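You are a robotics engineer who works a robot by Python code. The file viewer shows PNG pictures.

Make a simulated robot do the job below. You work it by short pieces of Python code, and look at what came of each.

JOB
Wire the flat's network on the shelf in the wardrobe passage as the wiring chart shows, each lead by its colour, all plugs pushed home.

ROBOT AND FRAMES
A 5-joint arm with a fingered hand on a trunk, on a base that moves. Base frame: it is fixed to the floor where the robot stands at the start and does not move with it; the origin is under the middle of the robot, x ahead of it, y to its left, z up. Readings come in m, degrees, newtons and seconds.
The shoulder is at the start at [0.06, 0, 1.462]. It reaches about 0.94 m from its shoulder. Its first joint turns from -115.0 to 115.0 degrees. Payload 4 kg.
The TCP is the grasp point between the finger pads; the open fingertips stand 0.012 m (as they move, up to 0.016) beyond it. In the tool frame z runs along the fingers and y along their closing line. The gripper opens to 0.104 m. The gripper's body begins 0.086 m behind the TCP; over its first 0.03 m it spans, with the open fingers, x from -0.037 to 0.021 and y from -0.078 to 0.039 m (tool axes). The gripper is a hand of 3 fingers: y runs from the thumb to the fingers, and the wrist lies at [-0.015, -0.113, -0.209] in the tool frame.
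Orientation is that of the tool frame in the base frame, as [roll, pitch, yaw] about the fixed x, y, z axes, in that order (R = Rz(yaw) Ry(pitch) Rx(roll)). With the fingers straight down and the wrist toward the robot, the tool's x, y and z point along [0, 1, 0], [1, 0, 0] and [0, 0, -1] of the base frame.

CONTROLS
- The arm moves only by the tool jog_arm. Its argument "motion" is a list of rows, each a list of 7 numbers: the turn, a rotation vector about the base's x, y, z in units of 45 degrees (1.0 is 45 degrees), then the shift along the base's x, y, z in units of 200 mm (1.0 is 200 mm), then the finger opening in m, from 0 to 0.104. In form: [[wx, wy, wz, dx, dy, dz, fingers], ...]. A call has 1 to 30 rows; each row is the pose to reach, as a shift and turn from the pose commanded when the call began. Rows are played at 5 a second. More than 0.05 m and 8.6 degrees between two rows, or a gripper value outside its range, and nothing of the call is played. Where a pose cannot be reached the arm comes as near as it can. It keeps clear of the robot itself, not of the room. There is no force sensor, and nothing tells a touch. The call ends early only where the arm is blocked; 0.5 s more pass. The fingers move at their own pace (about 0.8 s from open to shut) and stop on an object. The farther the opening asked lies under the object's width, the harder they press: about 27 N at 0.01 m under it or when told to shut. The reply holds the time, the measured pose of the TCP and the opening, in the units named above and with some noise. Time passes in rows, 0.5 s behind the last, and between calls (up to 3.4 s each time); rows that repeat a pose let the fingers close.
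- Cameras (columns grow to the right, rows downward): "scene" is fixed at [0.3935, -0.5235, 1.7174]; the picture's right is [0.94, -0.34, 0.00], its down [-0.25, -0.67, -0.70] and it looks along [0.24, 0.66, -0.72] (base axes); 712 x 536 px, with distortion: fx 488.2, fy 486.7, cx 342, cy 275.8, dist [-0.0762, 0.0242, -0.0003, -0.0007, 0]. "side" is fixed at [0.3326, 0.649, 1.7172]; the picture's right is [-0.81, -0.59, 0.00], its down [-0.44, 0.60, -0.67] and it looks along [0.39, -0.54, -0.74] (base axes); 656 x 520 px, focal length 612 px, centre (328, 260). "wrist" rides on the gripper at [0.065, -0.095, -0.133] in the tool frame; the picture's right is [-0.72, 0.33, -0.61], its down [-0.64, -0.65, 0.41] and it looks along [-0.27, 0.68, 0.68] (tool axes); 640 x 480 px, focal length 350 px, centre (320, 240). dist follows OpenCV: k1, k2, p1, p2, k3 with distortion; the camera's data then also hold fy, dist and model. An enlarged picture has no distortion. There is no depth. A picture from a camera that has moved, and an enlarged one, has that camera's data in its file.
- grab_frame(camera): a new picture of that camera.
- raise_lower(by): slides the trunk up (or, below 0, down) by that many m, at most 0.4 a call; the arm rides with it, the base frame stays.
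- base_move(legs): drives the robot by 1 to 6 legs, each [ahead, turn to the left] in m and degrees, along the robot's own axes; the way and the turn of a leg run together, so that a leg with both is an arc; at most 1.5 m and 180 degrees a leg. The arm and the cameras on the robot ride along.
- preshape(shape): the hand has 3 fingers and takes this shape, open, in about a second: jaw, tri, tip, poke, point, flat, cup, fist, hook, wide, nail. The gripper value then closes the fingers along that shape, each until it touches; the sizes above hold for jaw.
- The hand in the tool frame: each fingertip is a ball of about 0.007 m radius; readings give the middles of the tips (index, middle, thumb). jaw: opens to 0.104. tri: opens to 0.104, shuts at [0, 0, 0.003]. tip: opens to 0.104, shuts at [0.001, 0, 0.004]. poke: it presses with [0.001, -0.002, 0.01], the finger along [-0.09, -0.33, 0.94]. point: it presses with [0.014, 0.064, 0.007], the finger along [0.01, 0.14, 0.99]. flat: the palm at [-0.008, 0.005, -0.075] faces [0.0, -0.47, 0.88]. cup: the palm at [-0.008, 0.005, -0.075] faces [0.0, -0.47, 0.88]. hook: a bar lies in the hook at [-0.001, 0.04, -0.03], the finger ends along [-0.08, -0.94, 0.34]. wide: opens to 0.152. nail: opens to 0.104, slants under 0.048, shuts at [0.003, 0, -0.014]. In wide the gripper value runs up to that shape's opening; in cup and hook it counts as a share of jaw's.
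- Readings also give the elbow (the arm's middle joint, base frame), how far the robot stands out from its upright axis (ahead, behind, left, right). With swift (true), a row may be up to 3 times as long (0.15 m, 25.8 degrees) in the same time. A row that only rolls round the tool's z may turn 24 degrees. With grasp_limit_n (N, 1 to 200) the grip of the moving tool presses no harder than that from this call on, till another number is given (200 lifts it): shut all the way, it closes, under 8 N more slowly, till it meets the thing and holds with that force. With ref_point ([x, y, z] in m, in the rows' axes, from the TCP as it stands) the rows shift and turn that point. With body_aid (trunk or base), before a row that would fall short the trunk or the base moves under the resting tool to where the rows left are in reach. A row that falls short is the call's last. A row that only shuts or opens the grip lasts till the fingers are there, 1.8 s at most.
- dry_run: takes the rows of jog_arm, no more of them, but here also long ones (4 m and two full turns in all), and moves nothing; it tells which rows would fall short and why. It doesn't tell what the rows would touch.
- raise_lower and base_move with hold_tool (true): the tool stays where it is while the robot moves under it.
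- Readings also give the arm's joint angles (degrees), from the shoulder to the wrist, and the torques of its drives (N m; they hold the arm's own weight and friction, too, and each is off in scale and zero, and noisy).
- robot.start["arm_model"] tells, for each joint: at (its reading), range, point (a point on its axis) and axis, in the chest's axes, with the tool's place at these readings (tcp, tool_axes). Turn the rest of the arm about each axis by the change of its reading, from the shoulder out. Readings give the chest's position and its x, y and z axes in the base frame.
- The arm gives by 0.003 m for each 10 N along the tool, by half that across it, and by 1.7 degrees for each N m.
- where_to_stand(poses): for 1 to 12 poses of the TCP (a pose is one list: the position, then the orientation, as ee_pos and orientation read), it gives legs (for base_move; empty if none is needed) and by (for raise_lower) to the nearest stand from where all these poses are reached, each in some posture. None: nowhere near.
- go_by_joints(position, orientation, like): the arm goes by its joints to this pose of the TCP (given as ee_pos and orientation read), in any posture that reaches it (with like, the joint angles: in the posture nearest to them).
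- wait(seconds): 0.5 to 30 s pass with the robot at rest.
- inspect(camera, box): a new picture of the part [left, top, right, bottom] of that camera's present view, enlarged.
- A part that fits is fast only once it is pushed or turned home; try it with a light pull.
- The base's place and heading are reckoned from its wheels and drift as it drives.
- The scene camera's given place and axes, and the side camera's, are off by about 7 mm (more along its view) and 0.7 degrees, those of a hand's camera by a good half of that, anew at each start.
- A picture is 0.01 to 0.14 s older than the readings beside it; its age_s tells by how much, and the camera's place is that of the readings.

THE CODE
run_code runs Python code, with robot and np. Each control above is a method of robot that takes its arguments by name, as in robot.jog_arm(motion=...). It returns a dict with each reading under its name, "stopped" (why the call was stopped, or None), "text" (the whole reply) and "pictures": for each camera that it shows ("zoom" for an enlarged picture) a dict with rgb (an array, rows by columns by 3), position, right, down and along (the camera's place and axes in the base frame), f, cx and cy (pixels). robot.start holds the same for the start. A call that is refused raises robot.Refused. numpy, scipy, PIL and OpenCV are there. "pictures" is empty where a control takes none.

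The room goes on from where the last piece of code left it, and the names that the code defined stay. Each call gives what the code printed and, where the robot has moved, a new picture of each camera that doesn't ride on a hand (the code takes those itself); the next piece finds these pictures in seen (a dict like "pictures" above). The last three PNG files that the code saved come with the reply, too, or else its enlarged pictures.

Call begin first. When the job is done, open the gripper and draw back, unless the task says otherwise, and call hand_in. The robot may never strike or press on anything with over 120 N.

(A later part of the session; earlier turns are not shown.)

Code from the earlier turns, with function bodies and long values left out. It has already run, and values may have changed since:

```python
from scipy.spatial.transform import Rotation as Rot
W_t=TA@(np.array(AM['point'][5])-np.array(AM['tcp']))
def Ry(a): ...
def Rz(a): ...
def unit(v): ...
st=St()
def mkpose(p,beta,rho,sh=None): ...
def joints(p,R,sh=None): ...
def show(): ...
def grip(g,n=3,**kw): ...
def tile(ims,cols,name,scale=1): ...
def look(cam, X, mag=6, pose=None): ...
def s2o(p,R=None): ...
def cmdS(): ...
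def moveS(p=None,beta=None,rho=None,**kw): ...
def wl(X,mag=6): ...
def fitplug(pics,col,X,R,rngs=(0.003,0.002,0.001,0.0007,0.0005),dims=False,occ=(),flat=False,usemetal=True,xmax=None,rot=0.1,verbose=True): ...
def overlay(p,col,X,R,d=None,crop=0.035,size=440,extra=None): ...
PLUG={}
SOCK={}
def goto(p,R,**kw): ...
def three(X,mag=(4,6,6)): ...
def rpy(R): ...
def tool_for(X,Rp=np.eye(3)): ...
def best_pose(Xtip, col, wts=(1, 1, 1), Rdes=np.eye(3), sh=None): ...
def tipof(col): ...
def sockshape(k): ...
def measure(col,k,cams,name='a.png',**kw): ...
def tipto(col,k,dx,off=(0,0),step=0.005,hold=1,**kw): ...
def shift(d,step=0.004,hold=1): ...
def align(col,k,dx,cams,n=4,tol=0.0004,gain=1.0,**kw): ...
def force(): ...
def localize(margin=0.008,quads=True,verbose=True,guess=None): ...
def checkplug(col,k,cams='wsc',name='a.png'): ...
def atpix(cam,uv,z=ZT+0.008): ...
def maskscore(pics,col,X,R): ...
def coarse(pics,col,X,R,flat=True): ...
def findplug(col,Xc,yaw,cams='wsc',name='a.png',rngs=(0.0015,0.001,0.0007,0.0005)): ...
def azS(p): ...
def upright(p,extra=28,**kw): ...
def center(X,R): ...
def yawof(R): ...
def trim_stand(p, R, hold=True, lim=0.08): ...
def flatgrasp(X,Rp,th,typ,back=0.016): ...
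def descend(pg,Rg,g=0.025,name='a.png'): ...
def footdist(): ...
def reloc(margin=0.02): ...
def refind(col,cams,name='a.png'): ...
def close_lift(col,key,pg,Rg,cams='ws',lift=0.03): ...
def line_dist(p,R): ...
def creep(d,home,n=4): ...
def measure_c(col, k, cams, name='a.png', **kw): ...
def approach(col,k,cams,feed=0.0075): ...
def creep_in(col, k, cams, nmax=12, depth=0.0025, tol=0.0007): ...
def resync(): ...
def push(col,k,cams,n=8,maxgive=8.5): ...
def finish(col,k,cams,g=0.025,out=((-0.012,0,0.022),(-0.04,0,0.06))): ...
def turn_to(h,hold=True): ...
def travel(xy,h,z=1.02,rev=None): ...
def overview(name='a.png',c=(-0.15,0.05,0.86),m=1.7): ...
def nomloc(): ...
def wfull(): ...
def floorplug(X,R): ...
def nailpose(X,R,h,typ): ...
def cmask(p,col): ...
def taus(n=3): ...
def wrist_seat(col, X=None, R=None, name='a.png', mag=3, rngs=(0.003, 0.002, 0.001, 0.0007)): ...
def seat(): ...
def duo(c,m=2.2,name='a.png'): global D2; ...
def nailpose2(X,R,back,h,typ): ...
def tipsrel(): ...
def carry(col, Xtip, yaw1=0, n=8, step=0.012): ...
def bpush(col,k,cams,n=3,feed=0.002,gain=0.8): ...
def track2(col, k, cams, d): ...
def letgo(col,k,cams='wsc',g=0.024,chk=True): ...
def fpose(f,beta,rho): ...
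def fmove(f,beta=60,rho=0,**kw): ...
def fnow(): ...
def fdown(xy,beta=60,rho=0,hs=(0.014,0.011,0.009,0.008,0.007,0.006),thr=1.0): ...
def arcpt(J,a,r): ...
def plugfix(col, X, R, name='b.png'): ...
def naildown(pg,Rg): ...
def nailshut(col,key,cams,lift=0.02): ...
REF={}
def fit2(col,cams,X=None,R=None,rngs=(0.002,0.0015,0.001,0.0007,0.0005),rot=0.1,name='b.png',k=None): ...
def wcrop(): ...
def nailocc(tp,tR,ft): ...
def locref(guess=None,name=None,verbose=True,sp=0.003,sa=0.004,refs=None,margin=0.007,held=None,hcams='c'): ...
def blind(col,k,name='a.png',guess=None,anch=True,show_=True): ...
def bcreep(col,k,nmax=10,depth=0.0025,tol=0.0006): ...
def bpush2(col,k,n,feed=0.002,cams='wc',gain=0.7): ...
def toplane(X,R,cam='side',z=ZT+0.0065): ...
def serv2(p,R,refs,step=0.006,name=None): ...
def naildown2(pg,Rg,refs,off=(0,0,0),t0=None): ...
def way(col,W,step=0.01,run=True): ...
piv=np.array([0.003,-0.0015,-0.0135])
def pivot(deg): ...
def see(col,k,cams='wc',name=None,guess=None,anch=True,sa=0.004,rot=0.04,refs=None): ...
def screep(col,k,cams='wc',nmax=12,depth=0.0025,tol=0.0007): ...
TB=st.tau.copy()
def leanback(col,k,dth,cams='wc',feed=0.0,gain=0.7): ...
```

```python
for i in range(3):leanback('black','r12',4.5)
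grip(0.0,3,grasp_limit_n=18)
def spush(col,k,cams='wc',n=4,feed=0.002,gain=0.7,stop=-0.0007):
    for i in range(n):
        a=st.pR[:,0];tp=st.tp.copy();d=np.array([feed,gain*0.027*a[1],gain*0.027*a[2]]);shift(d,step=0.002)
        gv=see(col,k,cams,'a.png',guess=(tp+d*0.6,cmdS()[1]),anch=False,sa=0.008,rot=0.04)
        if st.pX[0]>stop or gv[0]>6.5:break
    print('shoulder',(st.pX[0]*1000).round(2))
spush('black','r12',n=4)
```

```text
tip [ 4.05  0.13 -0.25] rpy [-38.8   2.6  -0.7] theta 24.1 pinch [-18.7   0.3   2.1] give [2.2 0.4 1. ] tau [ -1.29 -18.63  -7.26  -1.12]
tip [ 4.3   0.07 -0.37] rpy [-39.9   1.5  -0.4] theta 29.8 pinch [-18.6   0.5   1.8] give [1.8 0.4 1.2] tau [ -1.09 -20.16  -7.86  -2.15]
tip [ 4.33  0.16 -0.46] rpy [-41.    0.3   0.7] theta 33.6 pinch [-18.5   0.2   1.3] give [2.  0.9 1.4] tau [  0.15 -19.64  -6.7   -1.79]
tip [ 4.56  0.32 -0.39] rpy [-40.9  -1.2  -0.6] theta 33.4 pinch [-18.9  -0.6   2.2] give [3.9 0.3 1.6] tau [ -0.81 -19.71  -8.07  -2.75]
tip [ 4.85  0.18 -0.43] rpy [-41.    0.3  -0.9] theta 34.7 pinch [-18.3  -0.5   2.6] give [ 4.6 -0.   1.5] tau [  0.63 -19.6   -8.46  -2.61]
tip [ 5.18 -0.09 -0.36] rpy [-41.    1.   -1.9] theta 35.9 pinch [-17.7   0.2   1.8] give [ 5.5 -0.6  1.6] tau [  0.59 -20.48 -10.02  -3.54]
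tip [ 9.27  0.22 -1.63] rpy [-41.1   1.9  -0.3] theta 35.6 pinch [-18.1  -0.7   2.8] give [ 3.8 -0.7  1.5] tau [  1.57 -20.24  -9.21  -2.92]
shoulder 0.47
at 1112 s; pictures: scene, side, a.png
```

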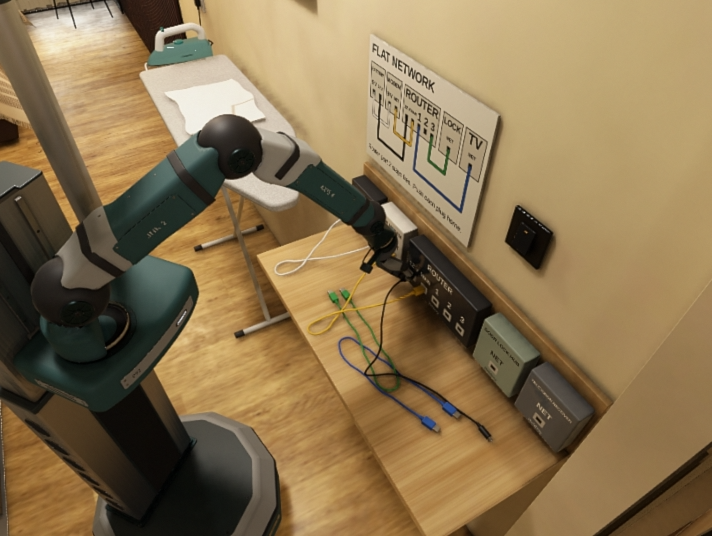

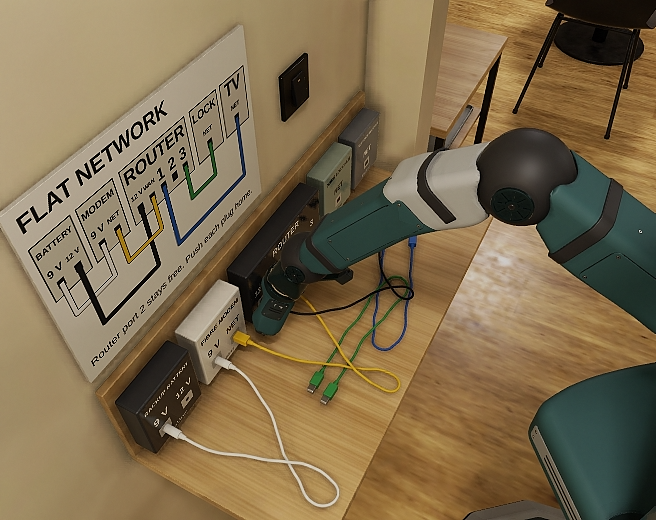

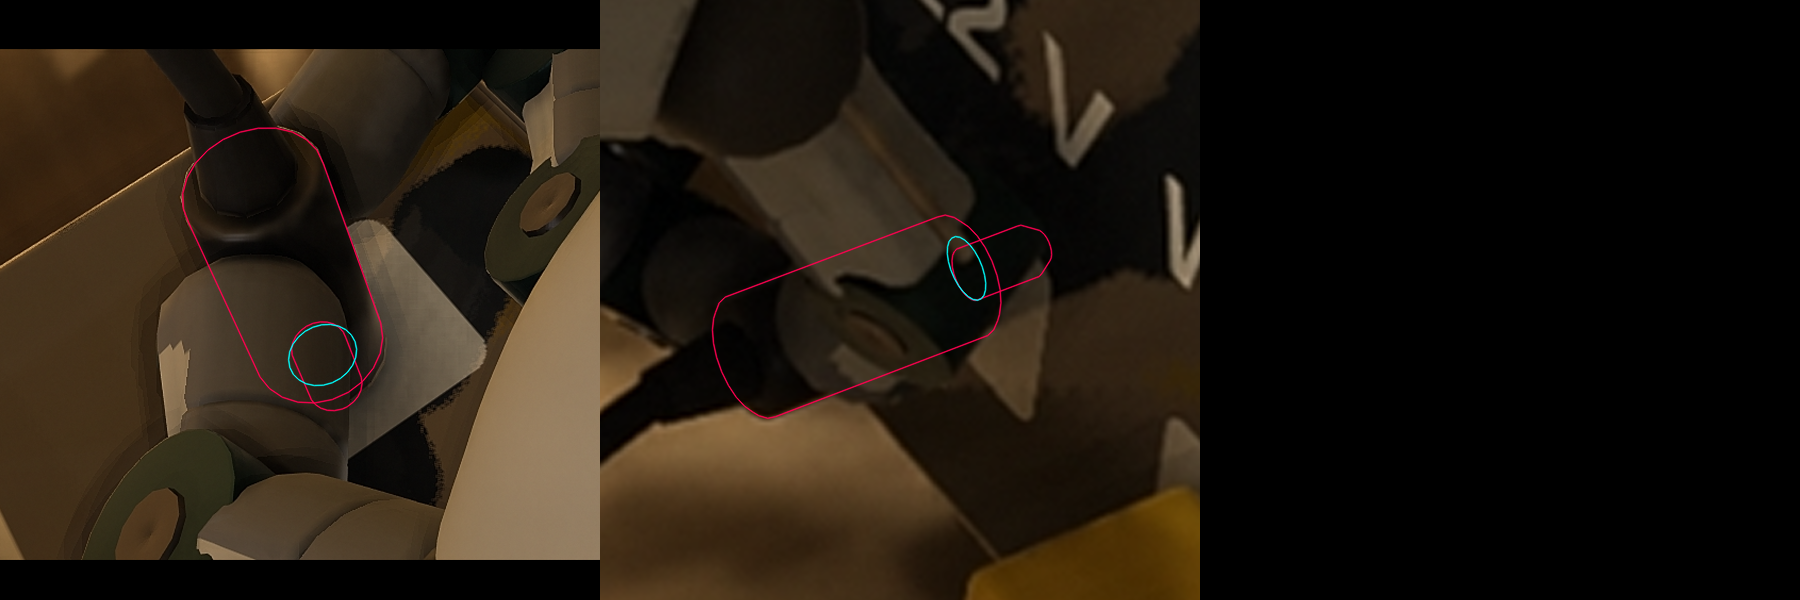

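```python
def confirm(col,k,cams='wc'):
    tp=st.tp.copy();shift([0.002,0,0],step=0.002);see(col,k,cams,guess=(tp,cmdS()[1]),anch=False,sa=0.008)
    give=cmdS()[0]-st.tp;tp=st.tp.copy()
    shift(-give+[-0.003,0,0],step=0.002);see(col,k,cams,guess=(tp-[0.002,0,0],cmdS()[1]),anch=False,sa=0.008)
    shift([0.002,0,0])
def letgo(col,k,g=0.02):
    R=cmdS()[1];c=unit(np.cross([1,0,0],-R[:,1] if st.typ=='A' else R[:,1]));print('off along',c.round(2))
    grip(g,4)
    shift(np.array([-0.010,0,0])+0.02*c,step=0.005);shift(np.array([-0.04,0,0.05])+0.015*c,step=0.015);resync()
confirm('black','r12');letgo('black','r12',0.019)
moveS([-0.13,0.14,1.0],65,-60,step=0.02);moveS([-0.2,0.02,0.97],55,10);reloc();checkplug('black','r12','wsc');overview('b.png',c=(-0.15,-0.03,0.85))
```

```text
tip [ 9.15  0.9  -3.61] rpy [-40.9   5.7   1. ] theta 37.3 pinch [-18.2  -0.5   2.4] give [ 5.7 -0.7  1.5] tau [  1.07 -20.46 -10.15  -3.73]
tip [ 8.54  1.58 -5.9 ] rpy [-40.7   9.7   3.1] theta 38.6 pinch [-19.2  -0.2   2.7] give [-1.1  0.4  0.1] tau [ -0.68 -15.61  -4.11   0.26]
off along [-0.    0.65  0.76]
coarse 9 0 shift mm [-1.4  0.5  1.1] yaw -0.11
loc n=12 med=0.01px tcp [-0.2011  0.0206  0.972 ] true-cmd mm [0.27 0.08 0.86] deg [ 0.01  0.24 -0.03]
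anchored: base [ -0.7099   0.1969 -49.8084] sh [-0.6711  0.1511  1.1506]
black X [0.0002 0.1384 0.8643] rpy [-0.  -1.4  1.6] n [80, 81, 70] med 0.64
r12 shoulder - socket mm [ 0.18  0.   -0.05]
at 1126 s; pictures: scene, side, a.png, b.png
```

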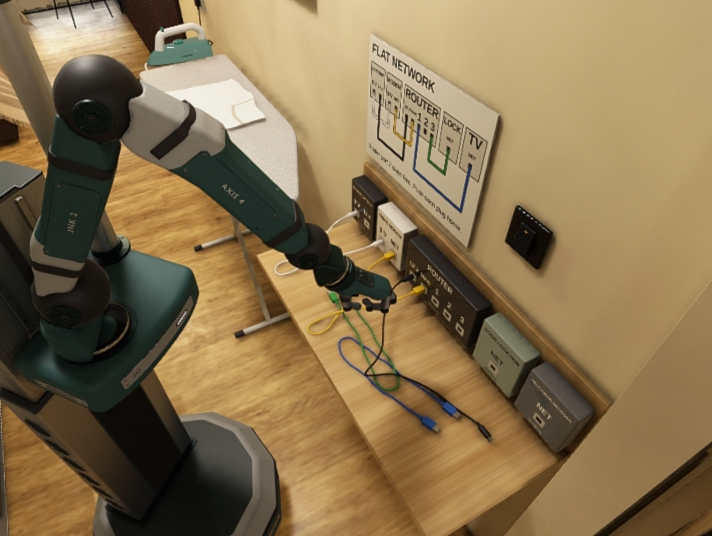

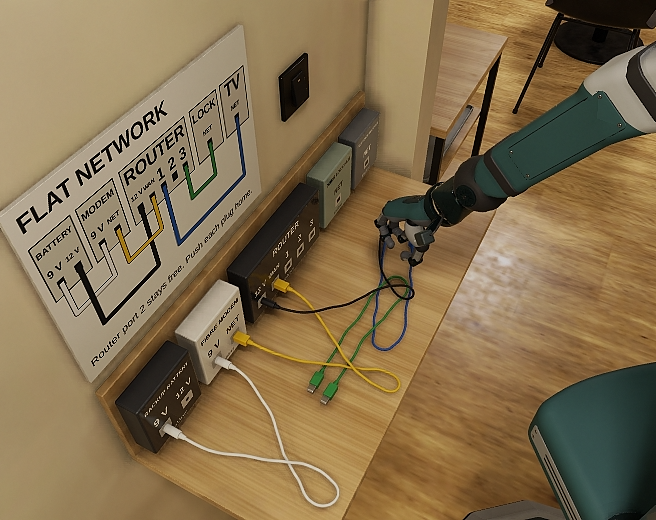

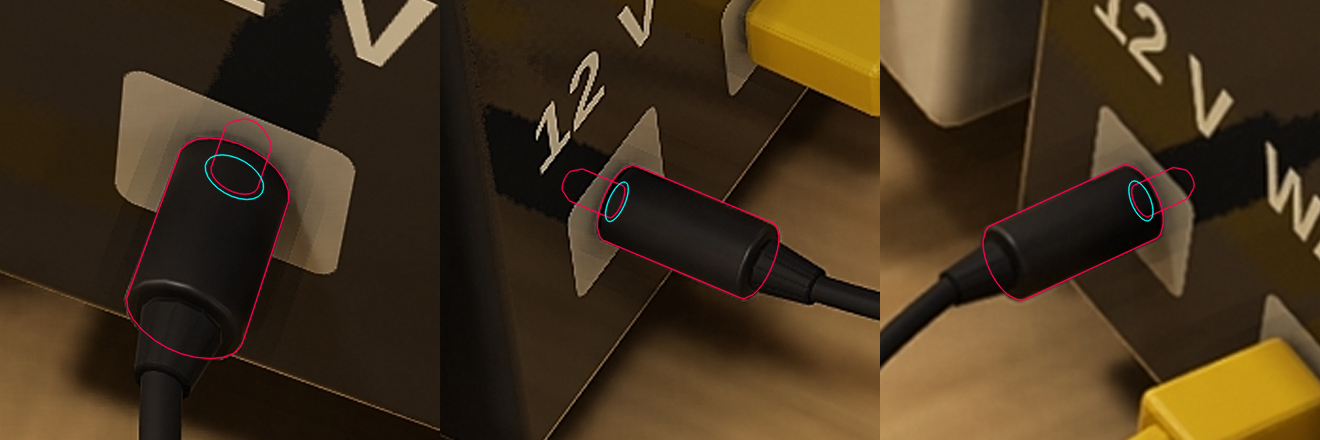

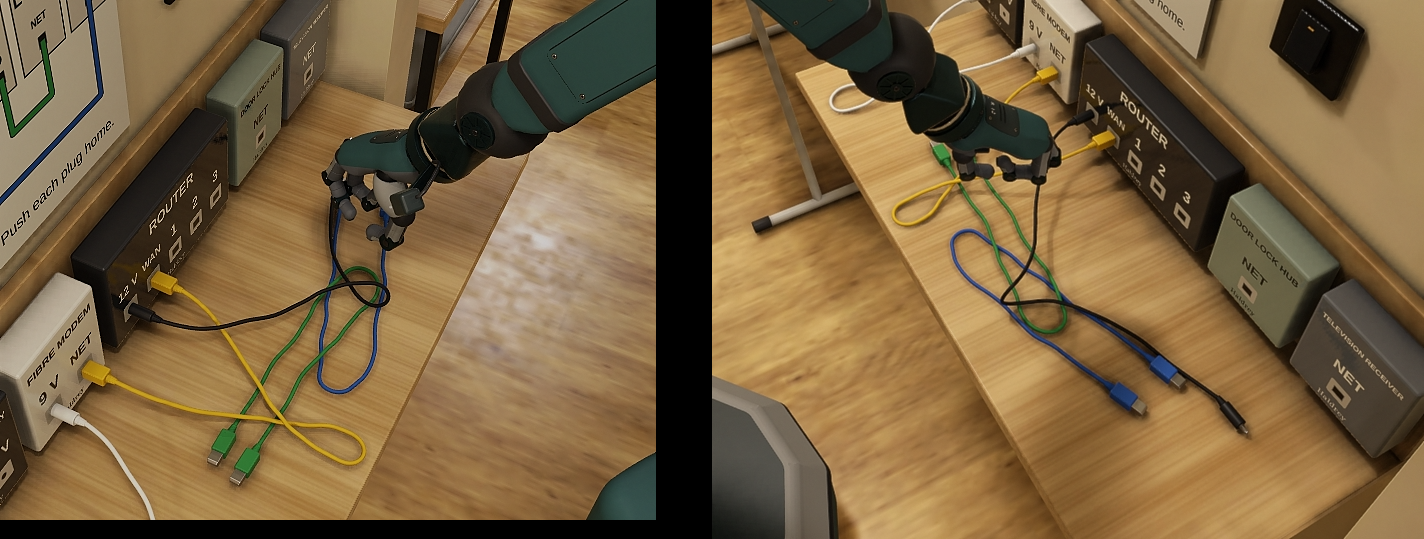

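```python
REF['r12']=('black',np.array([0.0002,0.1384,0.8643]),Rot.from_euler('xyz',[0,-1.4,1.6],degrees=True).as_matrix())
moveS([-0.22,0.14,0.98],60,-10);localize(0.008)
PLUG['bk1']=findplug('black',atpix('scene',(485,432)),-88,cams='sc',name='b.png')
c=np.array([-0.19,-0.04,0.82]);tile([look('side',c,5),look('scene',c,6)],2,'a.png')
```

```text
loc n=5 med=0.01px tcp [-0.2215  0.1385  0.9768] true-cmd mm [-1.52 -1.47 -3.23] deg [-0.08  0.44 -0.17]
  coarse score 0.5 [0.5 4.1 1.4]
black X [-0.0761 -0.2578  0.8039] rpy [ -0.    6.9 -84.7] n [65, 8, 50, 24] med 0.41
at 1128 s; pictures: scene, side, b.png, a.png
```

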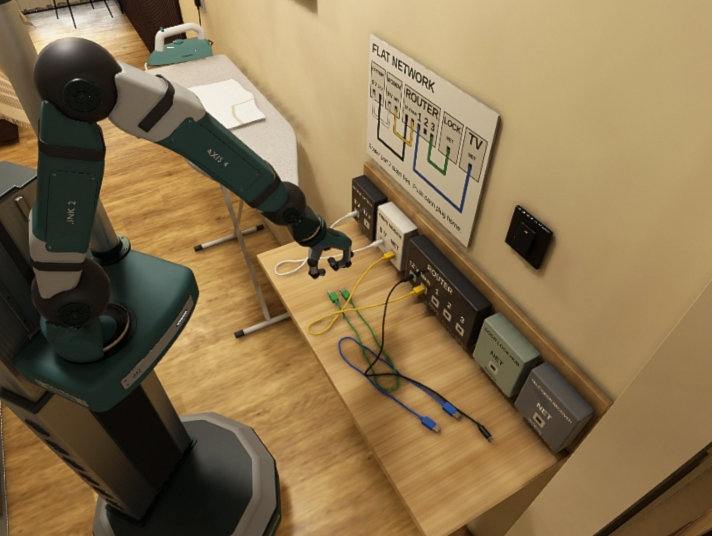

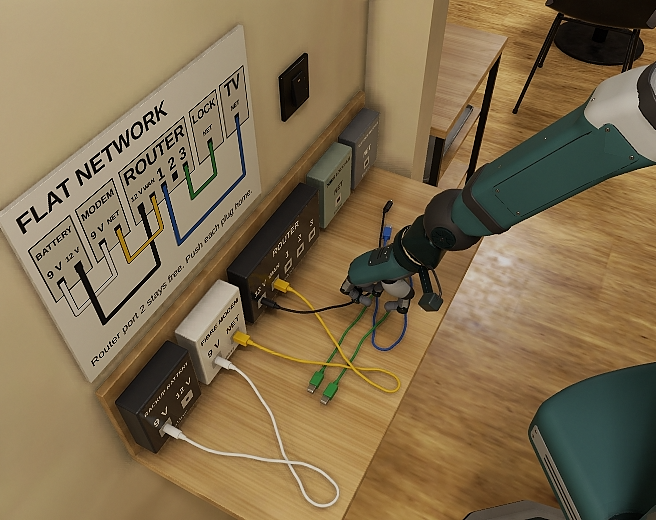

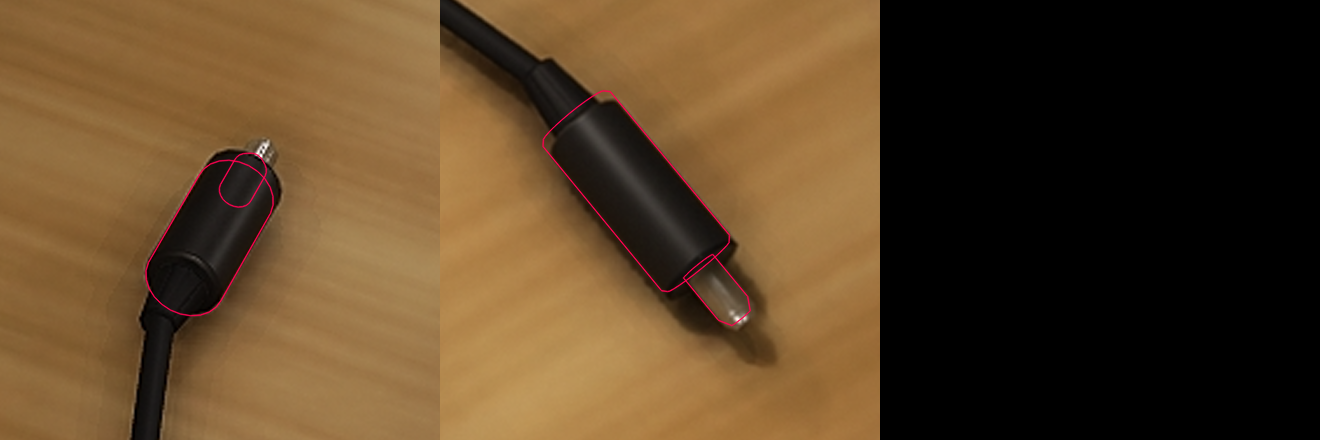

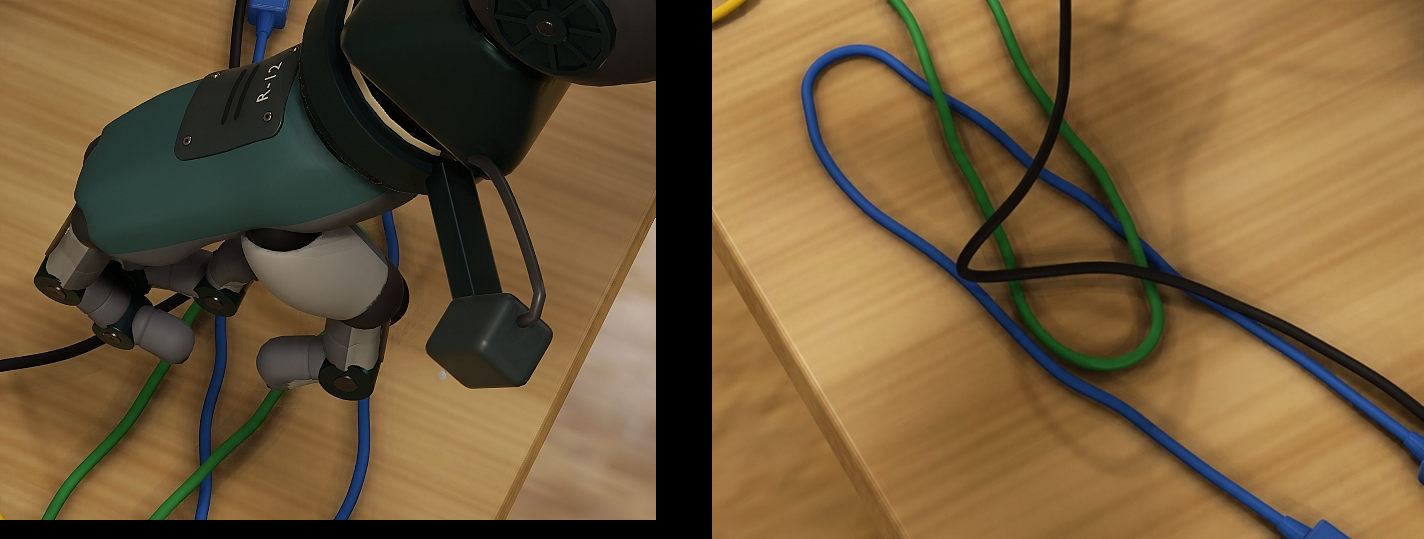

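```python
X,R=PLUG['bk1'];R=Rz(yawof(R));X=X+R[:,0]*0.0015;X[2]=0.8059
pics=[look('side',center(X,R)),look('scene',center(X,R))]
X,R,_=fitplug(pics,'black',X,R,rngs=(0.0015,0.001,0.0007,0.0005),flat=True);PLUG['bk1']=(X,R);tile([overlay(p,'black',X,R) for p in pics],2,'c.png')
REF['bk1']=('black',X,R);st.typ='B';pg,Rg=nailpose2(X,R,0.016,0.006,'B');grip(0.02,3)
moveS([-0.2,-0.1,0.97],50,-20);goto(pg+[-0.01,0.01,0.08],Rg)
PLUG['bl2']=findplug('blue',center(*PLUG['bl2']),-69,cams='s',name=None);PLUG['bl2']=toplane(*PLUG['bl2']);REF['bl2']=('blue',)+PLUG['bl2']
goto(pg+[0,0,0.03],Rg,step=0.015,hold=1);e=plugfix('black',X,R,name=None) if nomloc() is None else 0
locref(refs=['bk1','bl1'],name='b.png',guess=(cmdS()[0]+e,cmdS()[1]));st.tso=st.tp-st.Rso@st.cmd_p
tile(three(center(X,R),mag=(2.5,5,5)),3,'a.png',0.8)
```

```text
black X [-0.0768 -0.2595  0.8056] rpy [  0.  -0. -88.] n [89, 8, 66, 21] med 0.26
theta 31.9 joints [-24.46 -15.82  63.38  -4.88 -45.97   0.59]
  coarse score 0.94 [-0.8  0.1 -0.9]
blue X [-0.1597 -0.188   0.8052] rpy [ -0.8   1.5 -69.6] n [89, 32] med 0.27
  coarse score 0.55 [ 5.4 -2.   0.9]
plug says tool is off by mm [-2.8  1.2 -0. ] yaw -0.0
locref [] [('bl1', 125), ('bl1', 28), ('bk1', 64), ('bk1', 12)] [] med 0.17 true-cmd mm [-0.7  -1.15 -1.95] deg [ 0.06  0.05 -0.26]
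at 1134 s; pictures: scene, side, c.png, b.png, a.png
```

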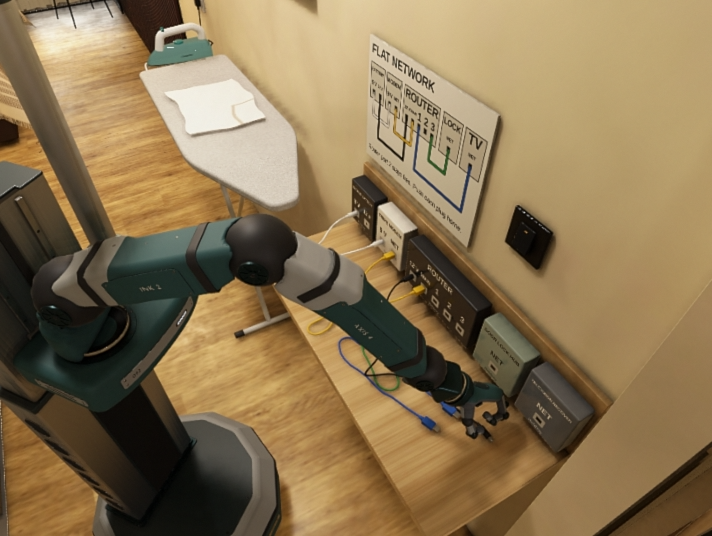

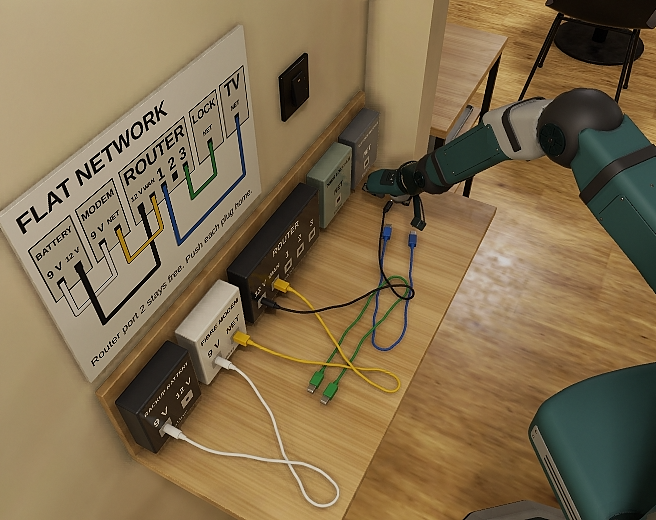

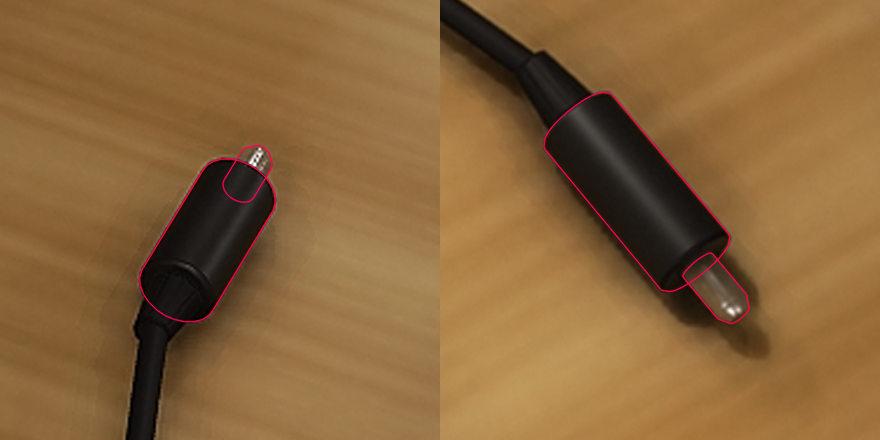

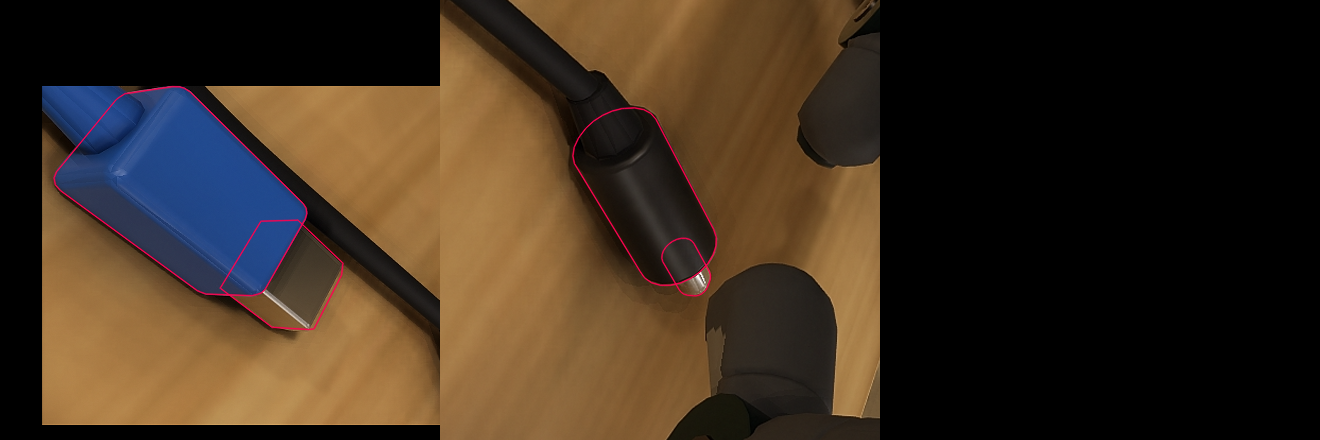

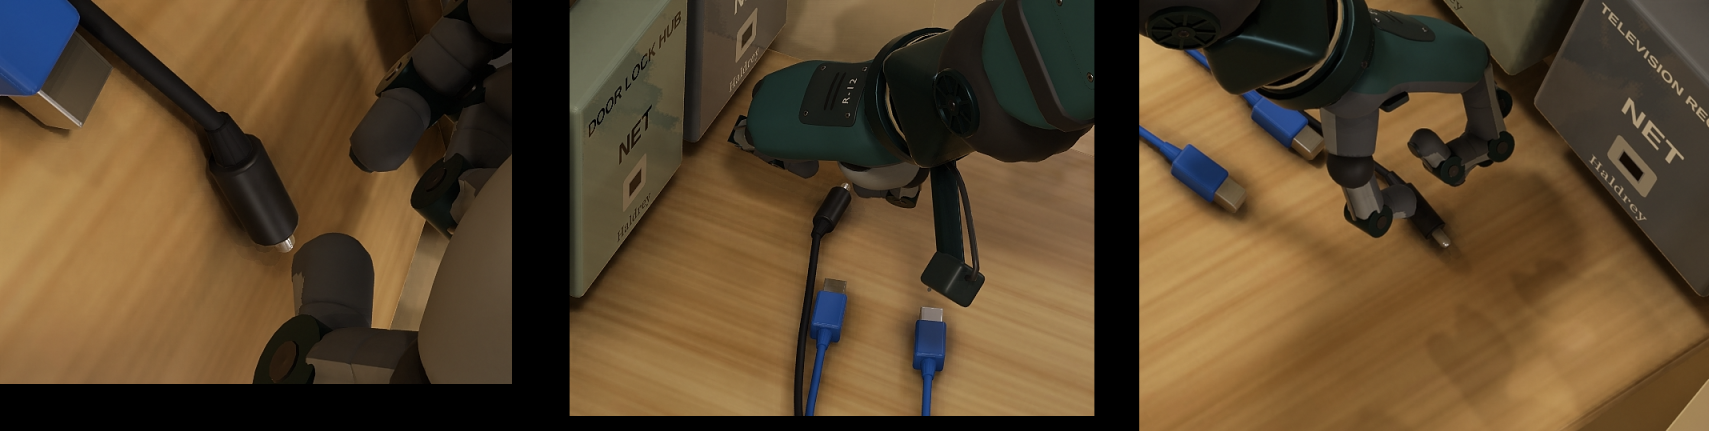

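```python
serv2(pg+[0,0,0.012],Rg,['bk1','bl1']);naildown2(pg,Rg,['bk1','bl1'])
for lim in [5,10]:
    grip(0.0,4,grasp_limit_n=lim);print(lim,st.w,st.r['fingertips'])
del REF['bk1']
locref(refs=['bl1'],guess=(st.tp,cmdS()[1]));fit2('black','wc',*PLUG['bk1'],name=None);tipsrel()
moveS(cmdS()[0]+[0,0,0.02],step=0.005,hold=1);grip(0.0,2,grasp_limit_n=13)
locref(refs=['bl1','bl2']);fit2('black','wc',name=None);tipsrel();W0=wcrop();st.tso=st.tp-st.Rso@st.cmd_p;st.dR=np.eye(3)
way('black',[((-0.08,-0.255,0.87),-78),((-0.085,-0.22,0.94),-60),((-0.09,-0.16,1.0),-35),((-0.10,-0.07,1.04),-10)])
W1=wcrop();tile([W0,W1],2,'b.png');overview(c=(-0.15,-0.0,0.9))
```

```text
locref [] [('bl1', 113), ('bl1', 34), ('bk1', 48)] [] med 0.18 true-cmd mm [-0.5   0.21 -1.13] deg [ 0.1   0.05 -0.13]
0.006 [-0.05 -0.1   0.04] tip heights mm [12.3 46.2 12.9] err [ 1.  -0.1  6.3]
0.003 [0.07 0.18 0.01] tip heights mm [ 9.8 43.6 10.3] err [0.2 0.4 3.7]
0.003 [0.17 0.16 0.04] tip heights mm [ 9.7 43.6 10.3] err [0.2 0.4 3.7]
0.001 [0.87 0.   0.06] tip heights mm [ 9.4 42.   8.5] err [0.4 0.6 2.1]
-0.0005 [1.81 1.02 0.64] tip heights mm [ 9.  41.7  8.1] err [0.6 0.8 1.8]
-0.002 [3.04 1.81 1.04] tip heights mm [ 8.9 41.6  8. ] err [0.4 1.2 1.6]
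5 0.0097 [[0.0035, 0.011, -0.0139], [-0.0085, -0.0036, -0.0545], [0.0022, -0.014, -0.016]]
10 0.0091 [[0.0032, 0.0096, -0.014], [-0.008, -0.0027, -0.0585], [0.0022, -0.014, -0.016]]
locref [] [('bl1', 109), ('bl1', 43)] [] med 0.09 true-cmd mm [1.58 1.58 4.03] deg [-0.02 -0.01  0.02]
black X [-0.0776 -0.2567  0.8064] rpy [ -0.    0.3 -88.3] n [51, 5, 22, 23] med 0.37
  hX [-9.62 -2.26 -5.21] a [-0.847 -0.006  0.532] tip in tool [-17.08  -2.31  -0.52]
  tips in plug frame [[-15.6, 11.8, 0.6], [-15.7, -11.8, 2.9]] theta 32.1
locref [] [('bl2', 34), ('bl2', 9), ('bl1', 118), ('bl1', 30)] [] med 0.1 true-cmd mm [ 1.06 -0.67  1.15] deg [-0.02 -0.02 -0.  ]
black X [-0.0782 -0.2601  0.8231] rpy [  0.   -1.8 -88.8] n [53, 5, 40, 18] med 0.75
  hX [-10.32  -2.45  -4.23] a [-0.865 -0.014  0.501] tip in tool [-17.94  -2.58   0.17]
  tips in plug frame [[-15.9, 12.6, 0.9], [-16.8, -11.1, 2.7]] theta 30.0
[-0.083 -0.24   0.861] [ 55.5 -58.1] [-15.   0. -78.] [-23.14 -23.87  60.76  18.61 -58.11   0.6 ]
[-0.094 -0.207  0.931] [ 62.9 -76. ] [-26.7   0.  -60. ] [-20.59 -33.19  64.33  31.75 -76.02   0.59]
[-0.105 -0.154  0.992] [ 66.6 -98.8] [-37.   0. -35.] [-16.28 -44.    73.29  37.28 -98.83   0.56]
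[-0.116 -0.072  1.032] [  66.7 -118.6] [-44.8   0.  -10. ] [  -9.5   -55.43   86.28   35.86 -118.64    0.51]
at 1162 s; pictures: scene, side, b.png, a.png
```

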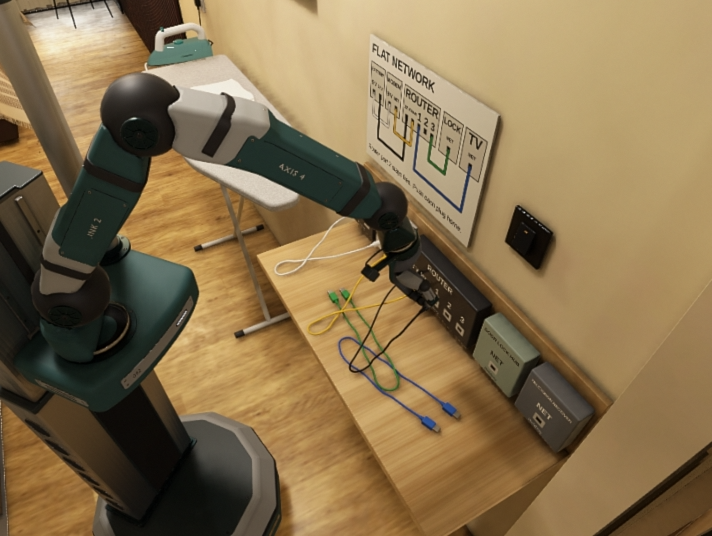

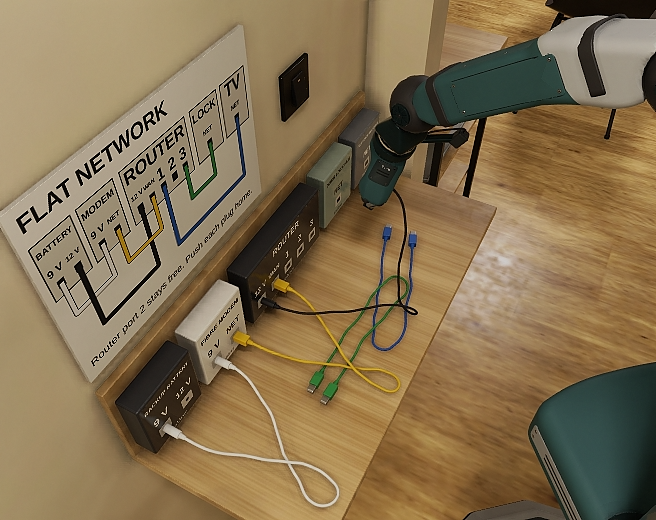

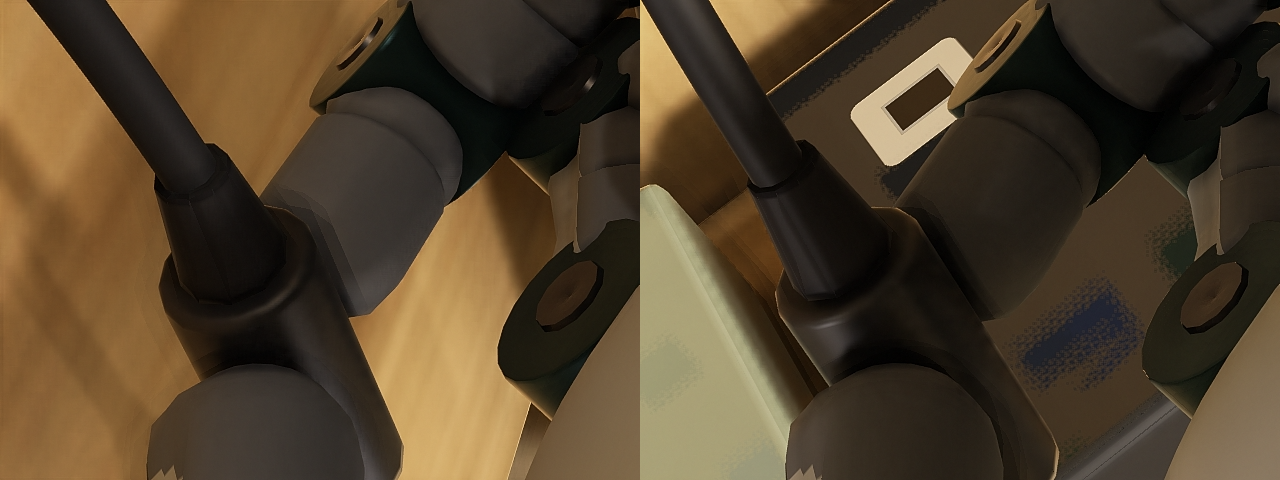

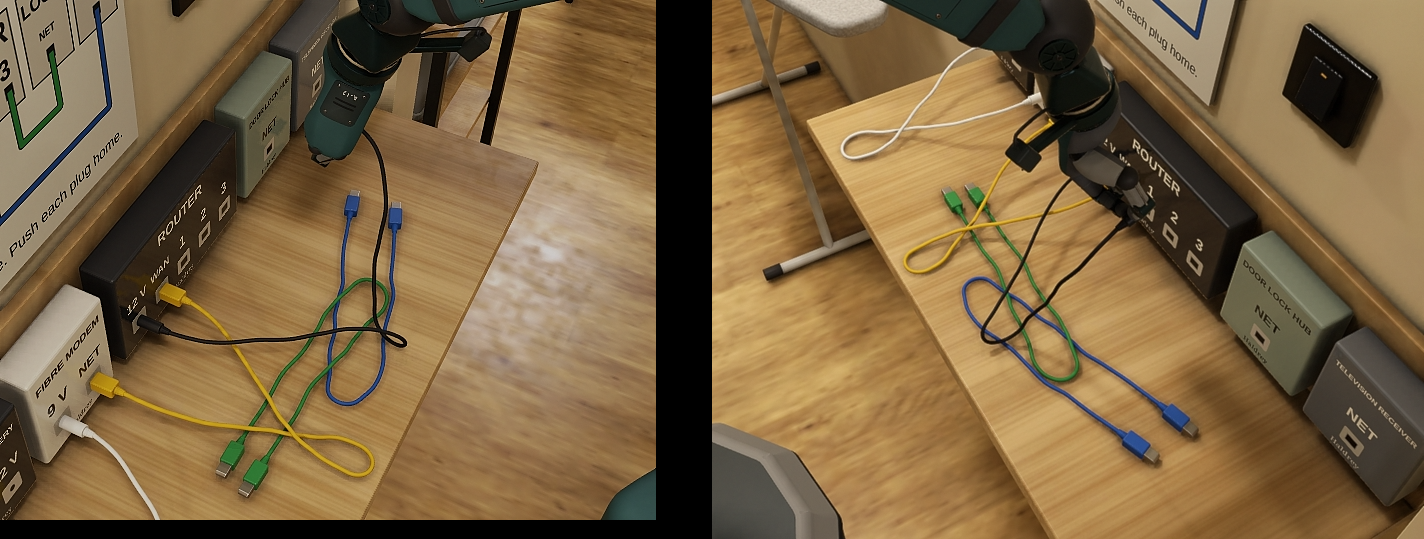

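```python
X,R=pivot(-7);nomloc();st.hX=piv+Ry(-7)@(st.hX-piv);st.hR=Ry(-7)@st.hR
way('black',[((-0.12,0.03,1.04),10),((-0.15,0.13,1.01),25),((-0.17,0.22,0.945),40),((-0.175,0.295,0.87),52)])
W1=wcrop();tile([W0,W1],2,'b.png');show();overview(c=(-0.17,0.17,0.86),m=2)
```

```text
[-0.136  0.022  1.031] [  71.2 -125.6] [-46.1   0.   10. ] [  -0.95  -60.74   93.87   38.05 -125.57    0.48]
[-0.163  0.118  1.002] [  70.5 -130.8] [-47.9   0.   25. ] [   9.1   -63.84  105.16   29.16 -130.8     0.42]
[-0.179  0.204  0.937] [  69.5 -136.2] [-50.   0.  40.] [  19.04  -57.6   110.59   16.55 -136.19    0.4 ]
[-0.18   0.278  0.862] [  68.6 -140.4] [-51.8   0.   52. ] [  27.08  -45.34  107.97    5.98 -140.43    0.41]
t 1173.6 p [0.5788 0.302  0.8619] cmd-p mm [ 0.6456 -0.6675  1.6589] dR [ 0.11 -0.12 -0.02] w 0.006 q [ -68.3   38.7  120.1    0.  -140.3] tau [  0.29 -11.69  -3.47  -0.18  -0.11] base [  0.0675   0.137  -41.2   ] sh [0.1133 0.1015 1.1502]
at 1174 s; pictures: scene, side, b.png, a.png
```

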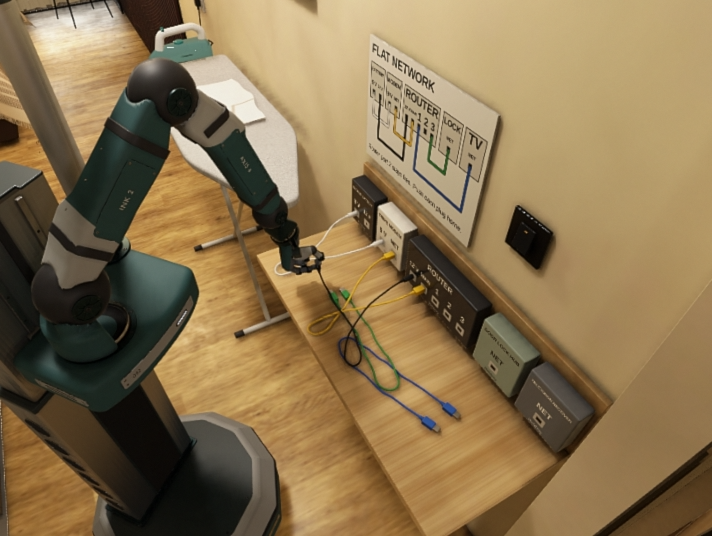

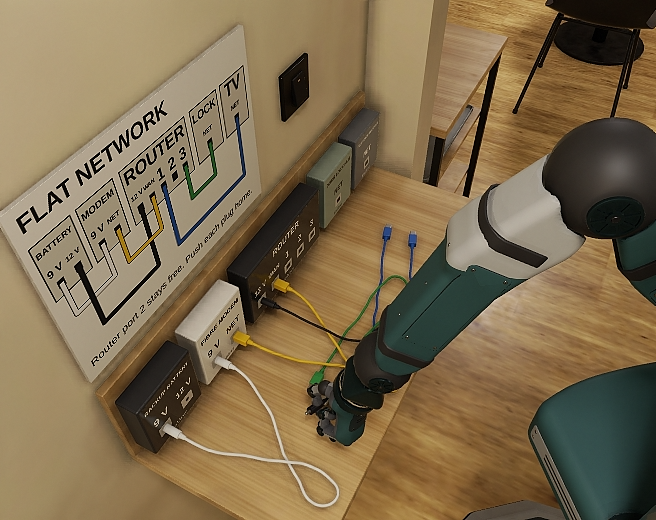

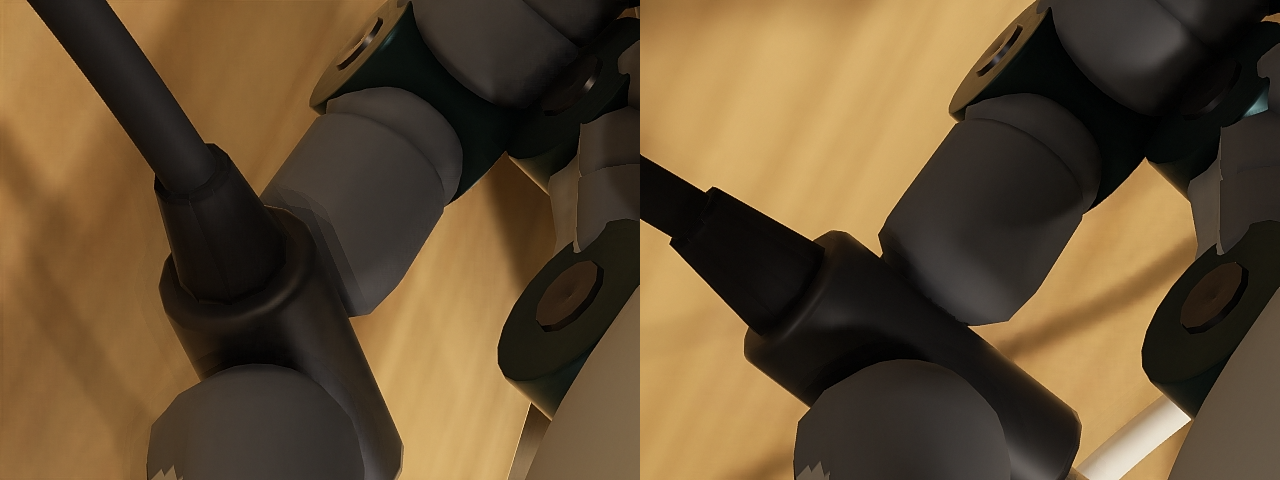

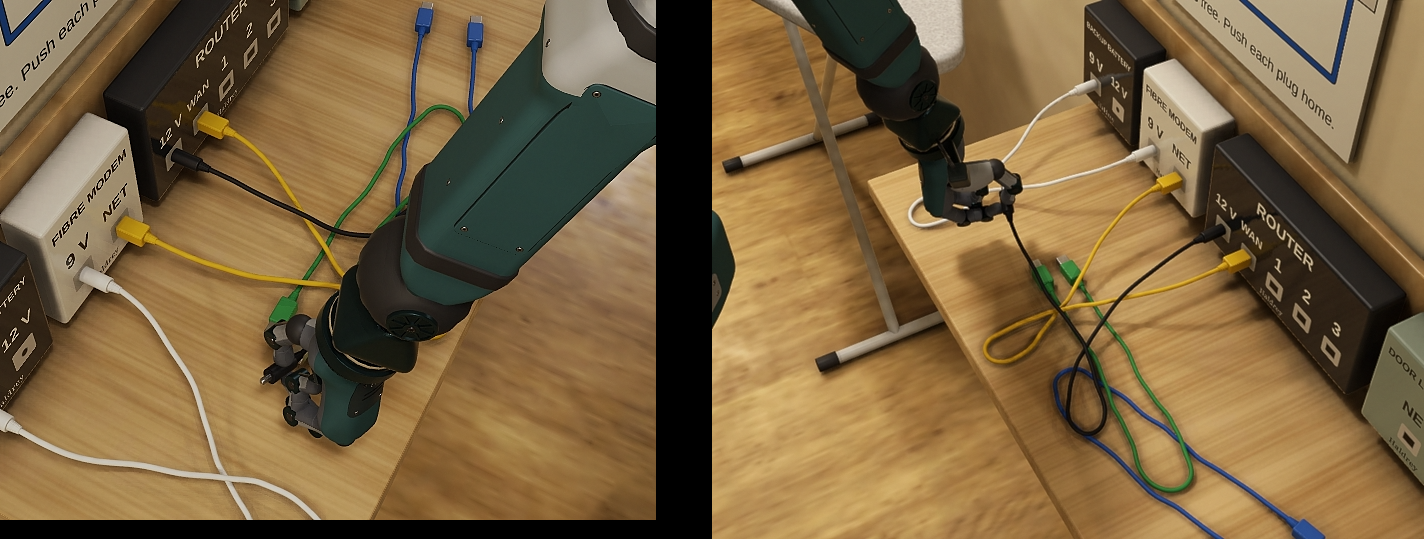

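```python
a_t=np.array([-0.985,0,-0.17]);pc=np.array([-0.198,0.295,0.84])
for b in [95,105,112,120]:
    for ro in [-145,-155,-165]:
        R=st.Rso@mkpose(s2o(pc),b,ro);a=R@a_t;w=pc+R@W_t
        print(b,ro,'yaw',round(np.degrees(np.arctan2(a[1],a[0]))),'up',round(np.degrees(np.arcsin(a[2]))),'tilt',round(np.degrees(np.arcsin(R[2,1]))),'wrist',w.round(2),joints(*s2o(pc,R)).round(2))
```

```text
95 -145 yaw 81 up 5 tilt -33 wrist [-0.21  0.33  1.08] [  29.42  -37.2    88.63   43.57 -145.      0.5 ]
95 -155 yaw 91 up 6 tilt -32 wrist [-0.21  0.32  1.08] [  28.96  -37.79   89.82   42.97 -155.      0.49]
95 -165 yaw 100 up 7 tilt -32 wrist [-0.22  0.31  1.08] [  28.39  -38.28   90.82   42.47 -165.      0.49]
105 -145 yaw 81 up 0 tilt -24 wrist [-0.17  0.34  1.07] [  29.42  -32.17   78.48   58.69 -145.      0.54]
105 -155 yaw 90 up 3 tilt -23 wrist [-0.17  0.33  1.07] [  28.96  -32.93   79.79   58.13 -155.      0.54]
105 -165 yaw 99 up 5 tilt -22 wrist [-0.18  0.33  1.08] [  28.39  -33.56   80.88   57.67 -165.      0.53]
112 -145 yaw 81 up -3 tilt -18 wrist [-0.14  0.35  1.07] [  29.42  -27.87   70.69   69.17 -145.      0.57]
112 -155 yaw 90 up 0 tilt -17 wrist [-0.15  0.34  1.07] [  28.96  -28.72   72.09   68.63 -155.      0.56]
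112 -165 yaw 99 up 4 tilt -16 wrist [-0.15  0.34  1.07] [  28.39  -29.44   73.25   68.18 -165.      0.56]
120 -145 yaw 82 up -7 tilt -11 wrist [-0.12  0.36  1.05] [  29.42  -22.16   60.96   81.2  -145.      0.6 ]
120 -155 yaw 90 up -3 tilt -9 wrist [-0.12  0.36  1.06] [  28.96  -23.13   62.48   80.65 -155.      0.6 ]
120 -165 yaw 98 up 2 tilt -8 wrist [-0.12  0.35  1.06] [  28.39  -23.94   63.74   80.2  -165.      0.59]
at 1174 s; pictures: none, as the robot has not moved
```

```python
moveS([-0.198,0.295,0.845],115,-145,step=0.006,astep=3,hold=1)
moveS([-0.198,0.295,0.815],step=0.005,hold=1);t0=taus(2)
for z in [0.808,0.804,0.801,0.799,0.797,0.795]:
    moveS([-0.198,0.295,z],step=0.003,hold=1);t=taus(2);print(z,(t-t0).round(2))
    if t[0]-t0[0]>1.0:break
a=look('scene',cmdS()[0],4)
moveS([-0.198,0.295,z+0.002],g=0.013,step=0.003,hold=3);moveS([-0.198,0.295,z+0.004],g=0.022,step=0.003,hold=3)
moveS([-0.198,0.295,0.84],step=0.005);moveS([-0.21,0.27,0.95],90,-100,step=0.02);moveS([-0.22,0.08,0.97],55,10);reloc()
duo([-0.17,0.22,0.82],2.5);tile([a]+D2,3,'a.png',0.8)
```

```text
0.808 [-0.3   0.   -0.02]
0.804 [-0.51  0.04 -0.05]
0.801 [-0.74  0.01 -0.04]
0.799 [-0.29 -0.07 -0.06]
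0.797 [ 0.45  1.   -0.25]
0.795 [ 2.2   0.6  -0.74]
coarse 8 0 shift mm [ 0.4  1.6 -0.1] yaw 0.11
loc n=12 med=0.02px tcp [-0.2189  0.0818  0.9707] true-cmd mm [0.65 0.25 0.77] deg [-0.06  0.27 -0.07]
anchored: base [ -0.7085   0.1965 -49.7767] sh [-0.6698  0.1507  1.1497]
at 1202 s; pictures: scene, side, a.png
```

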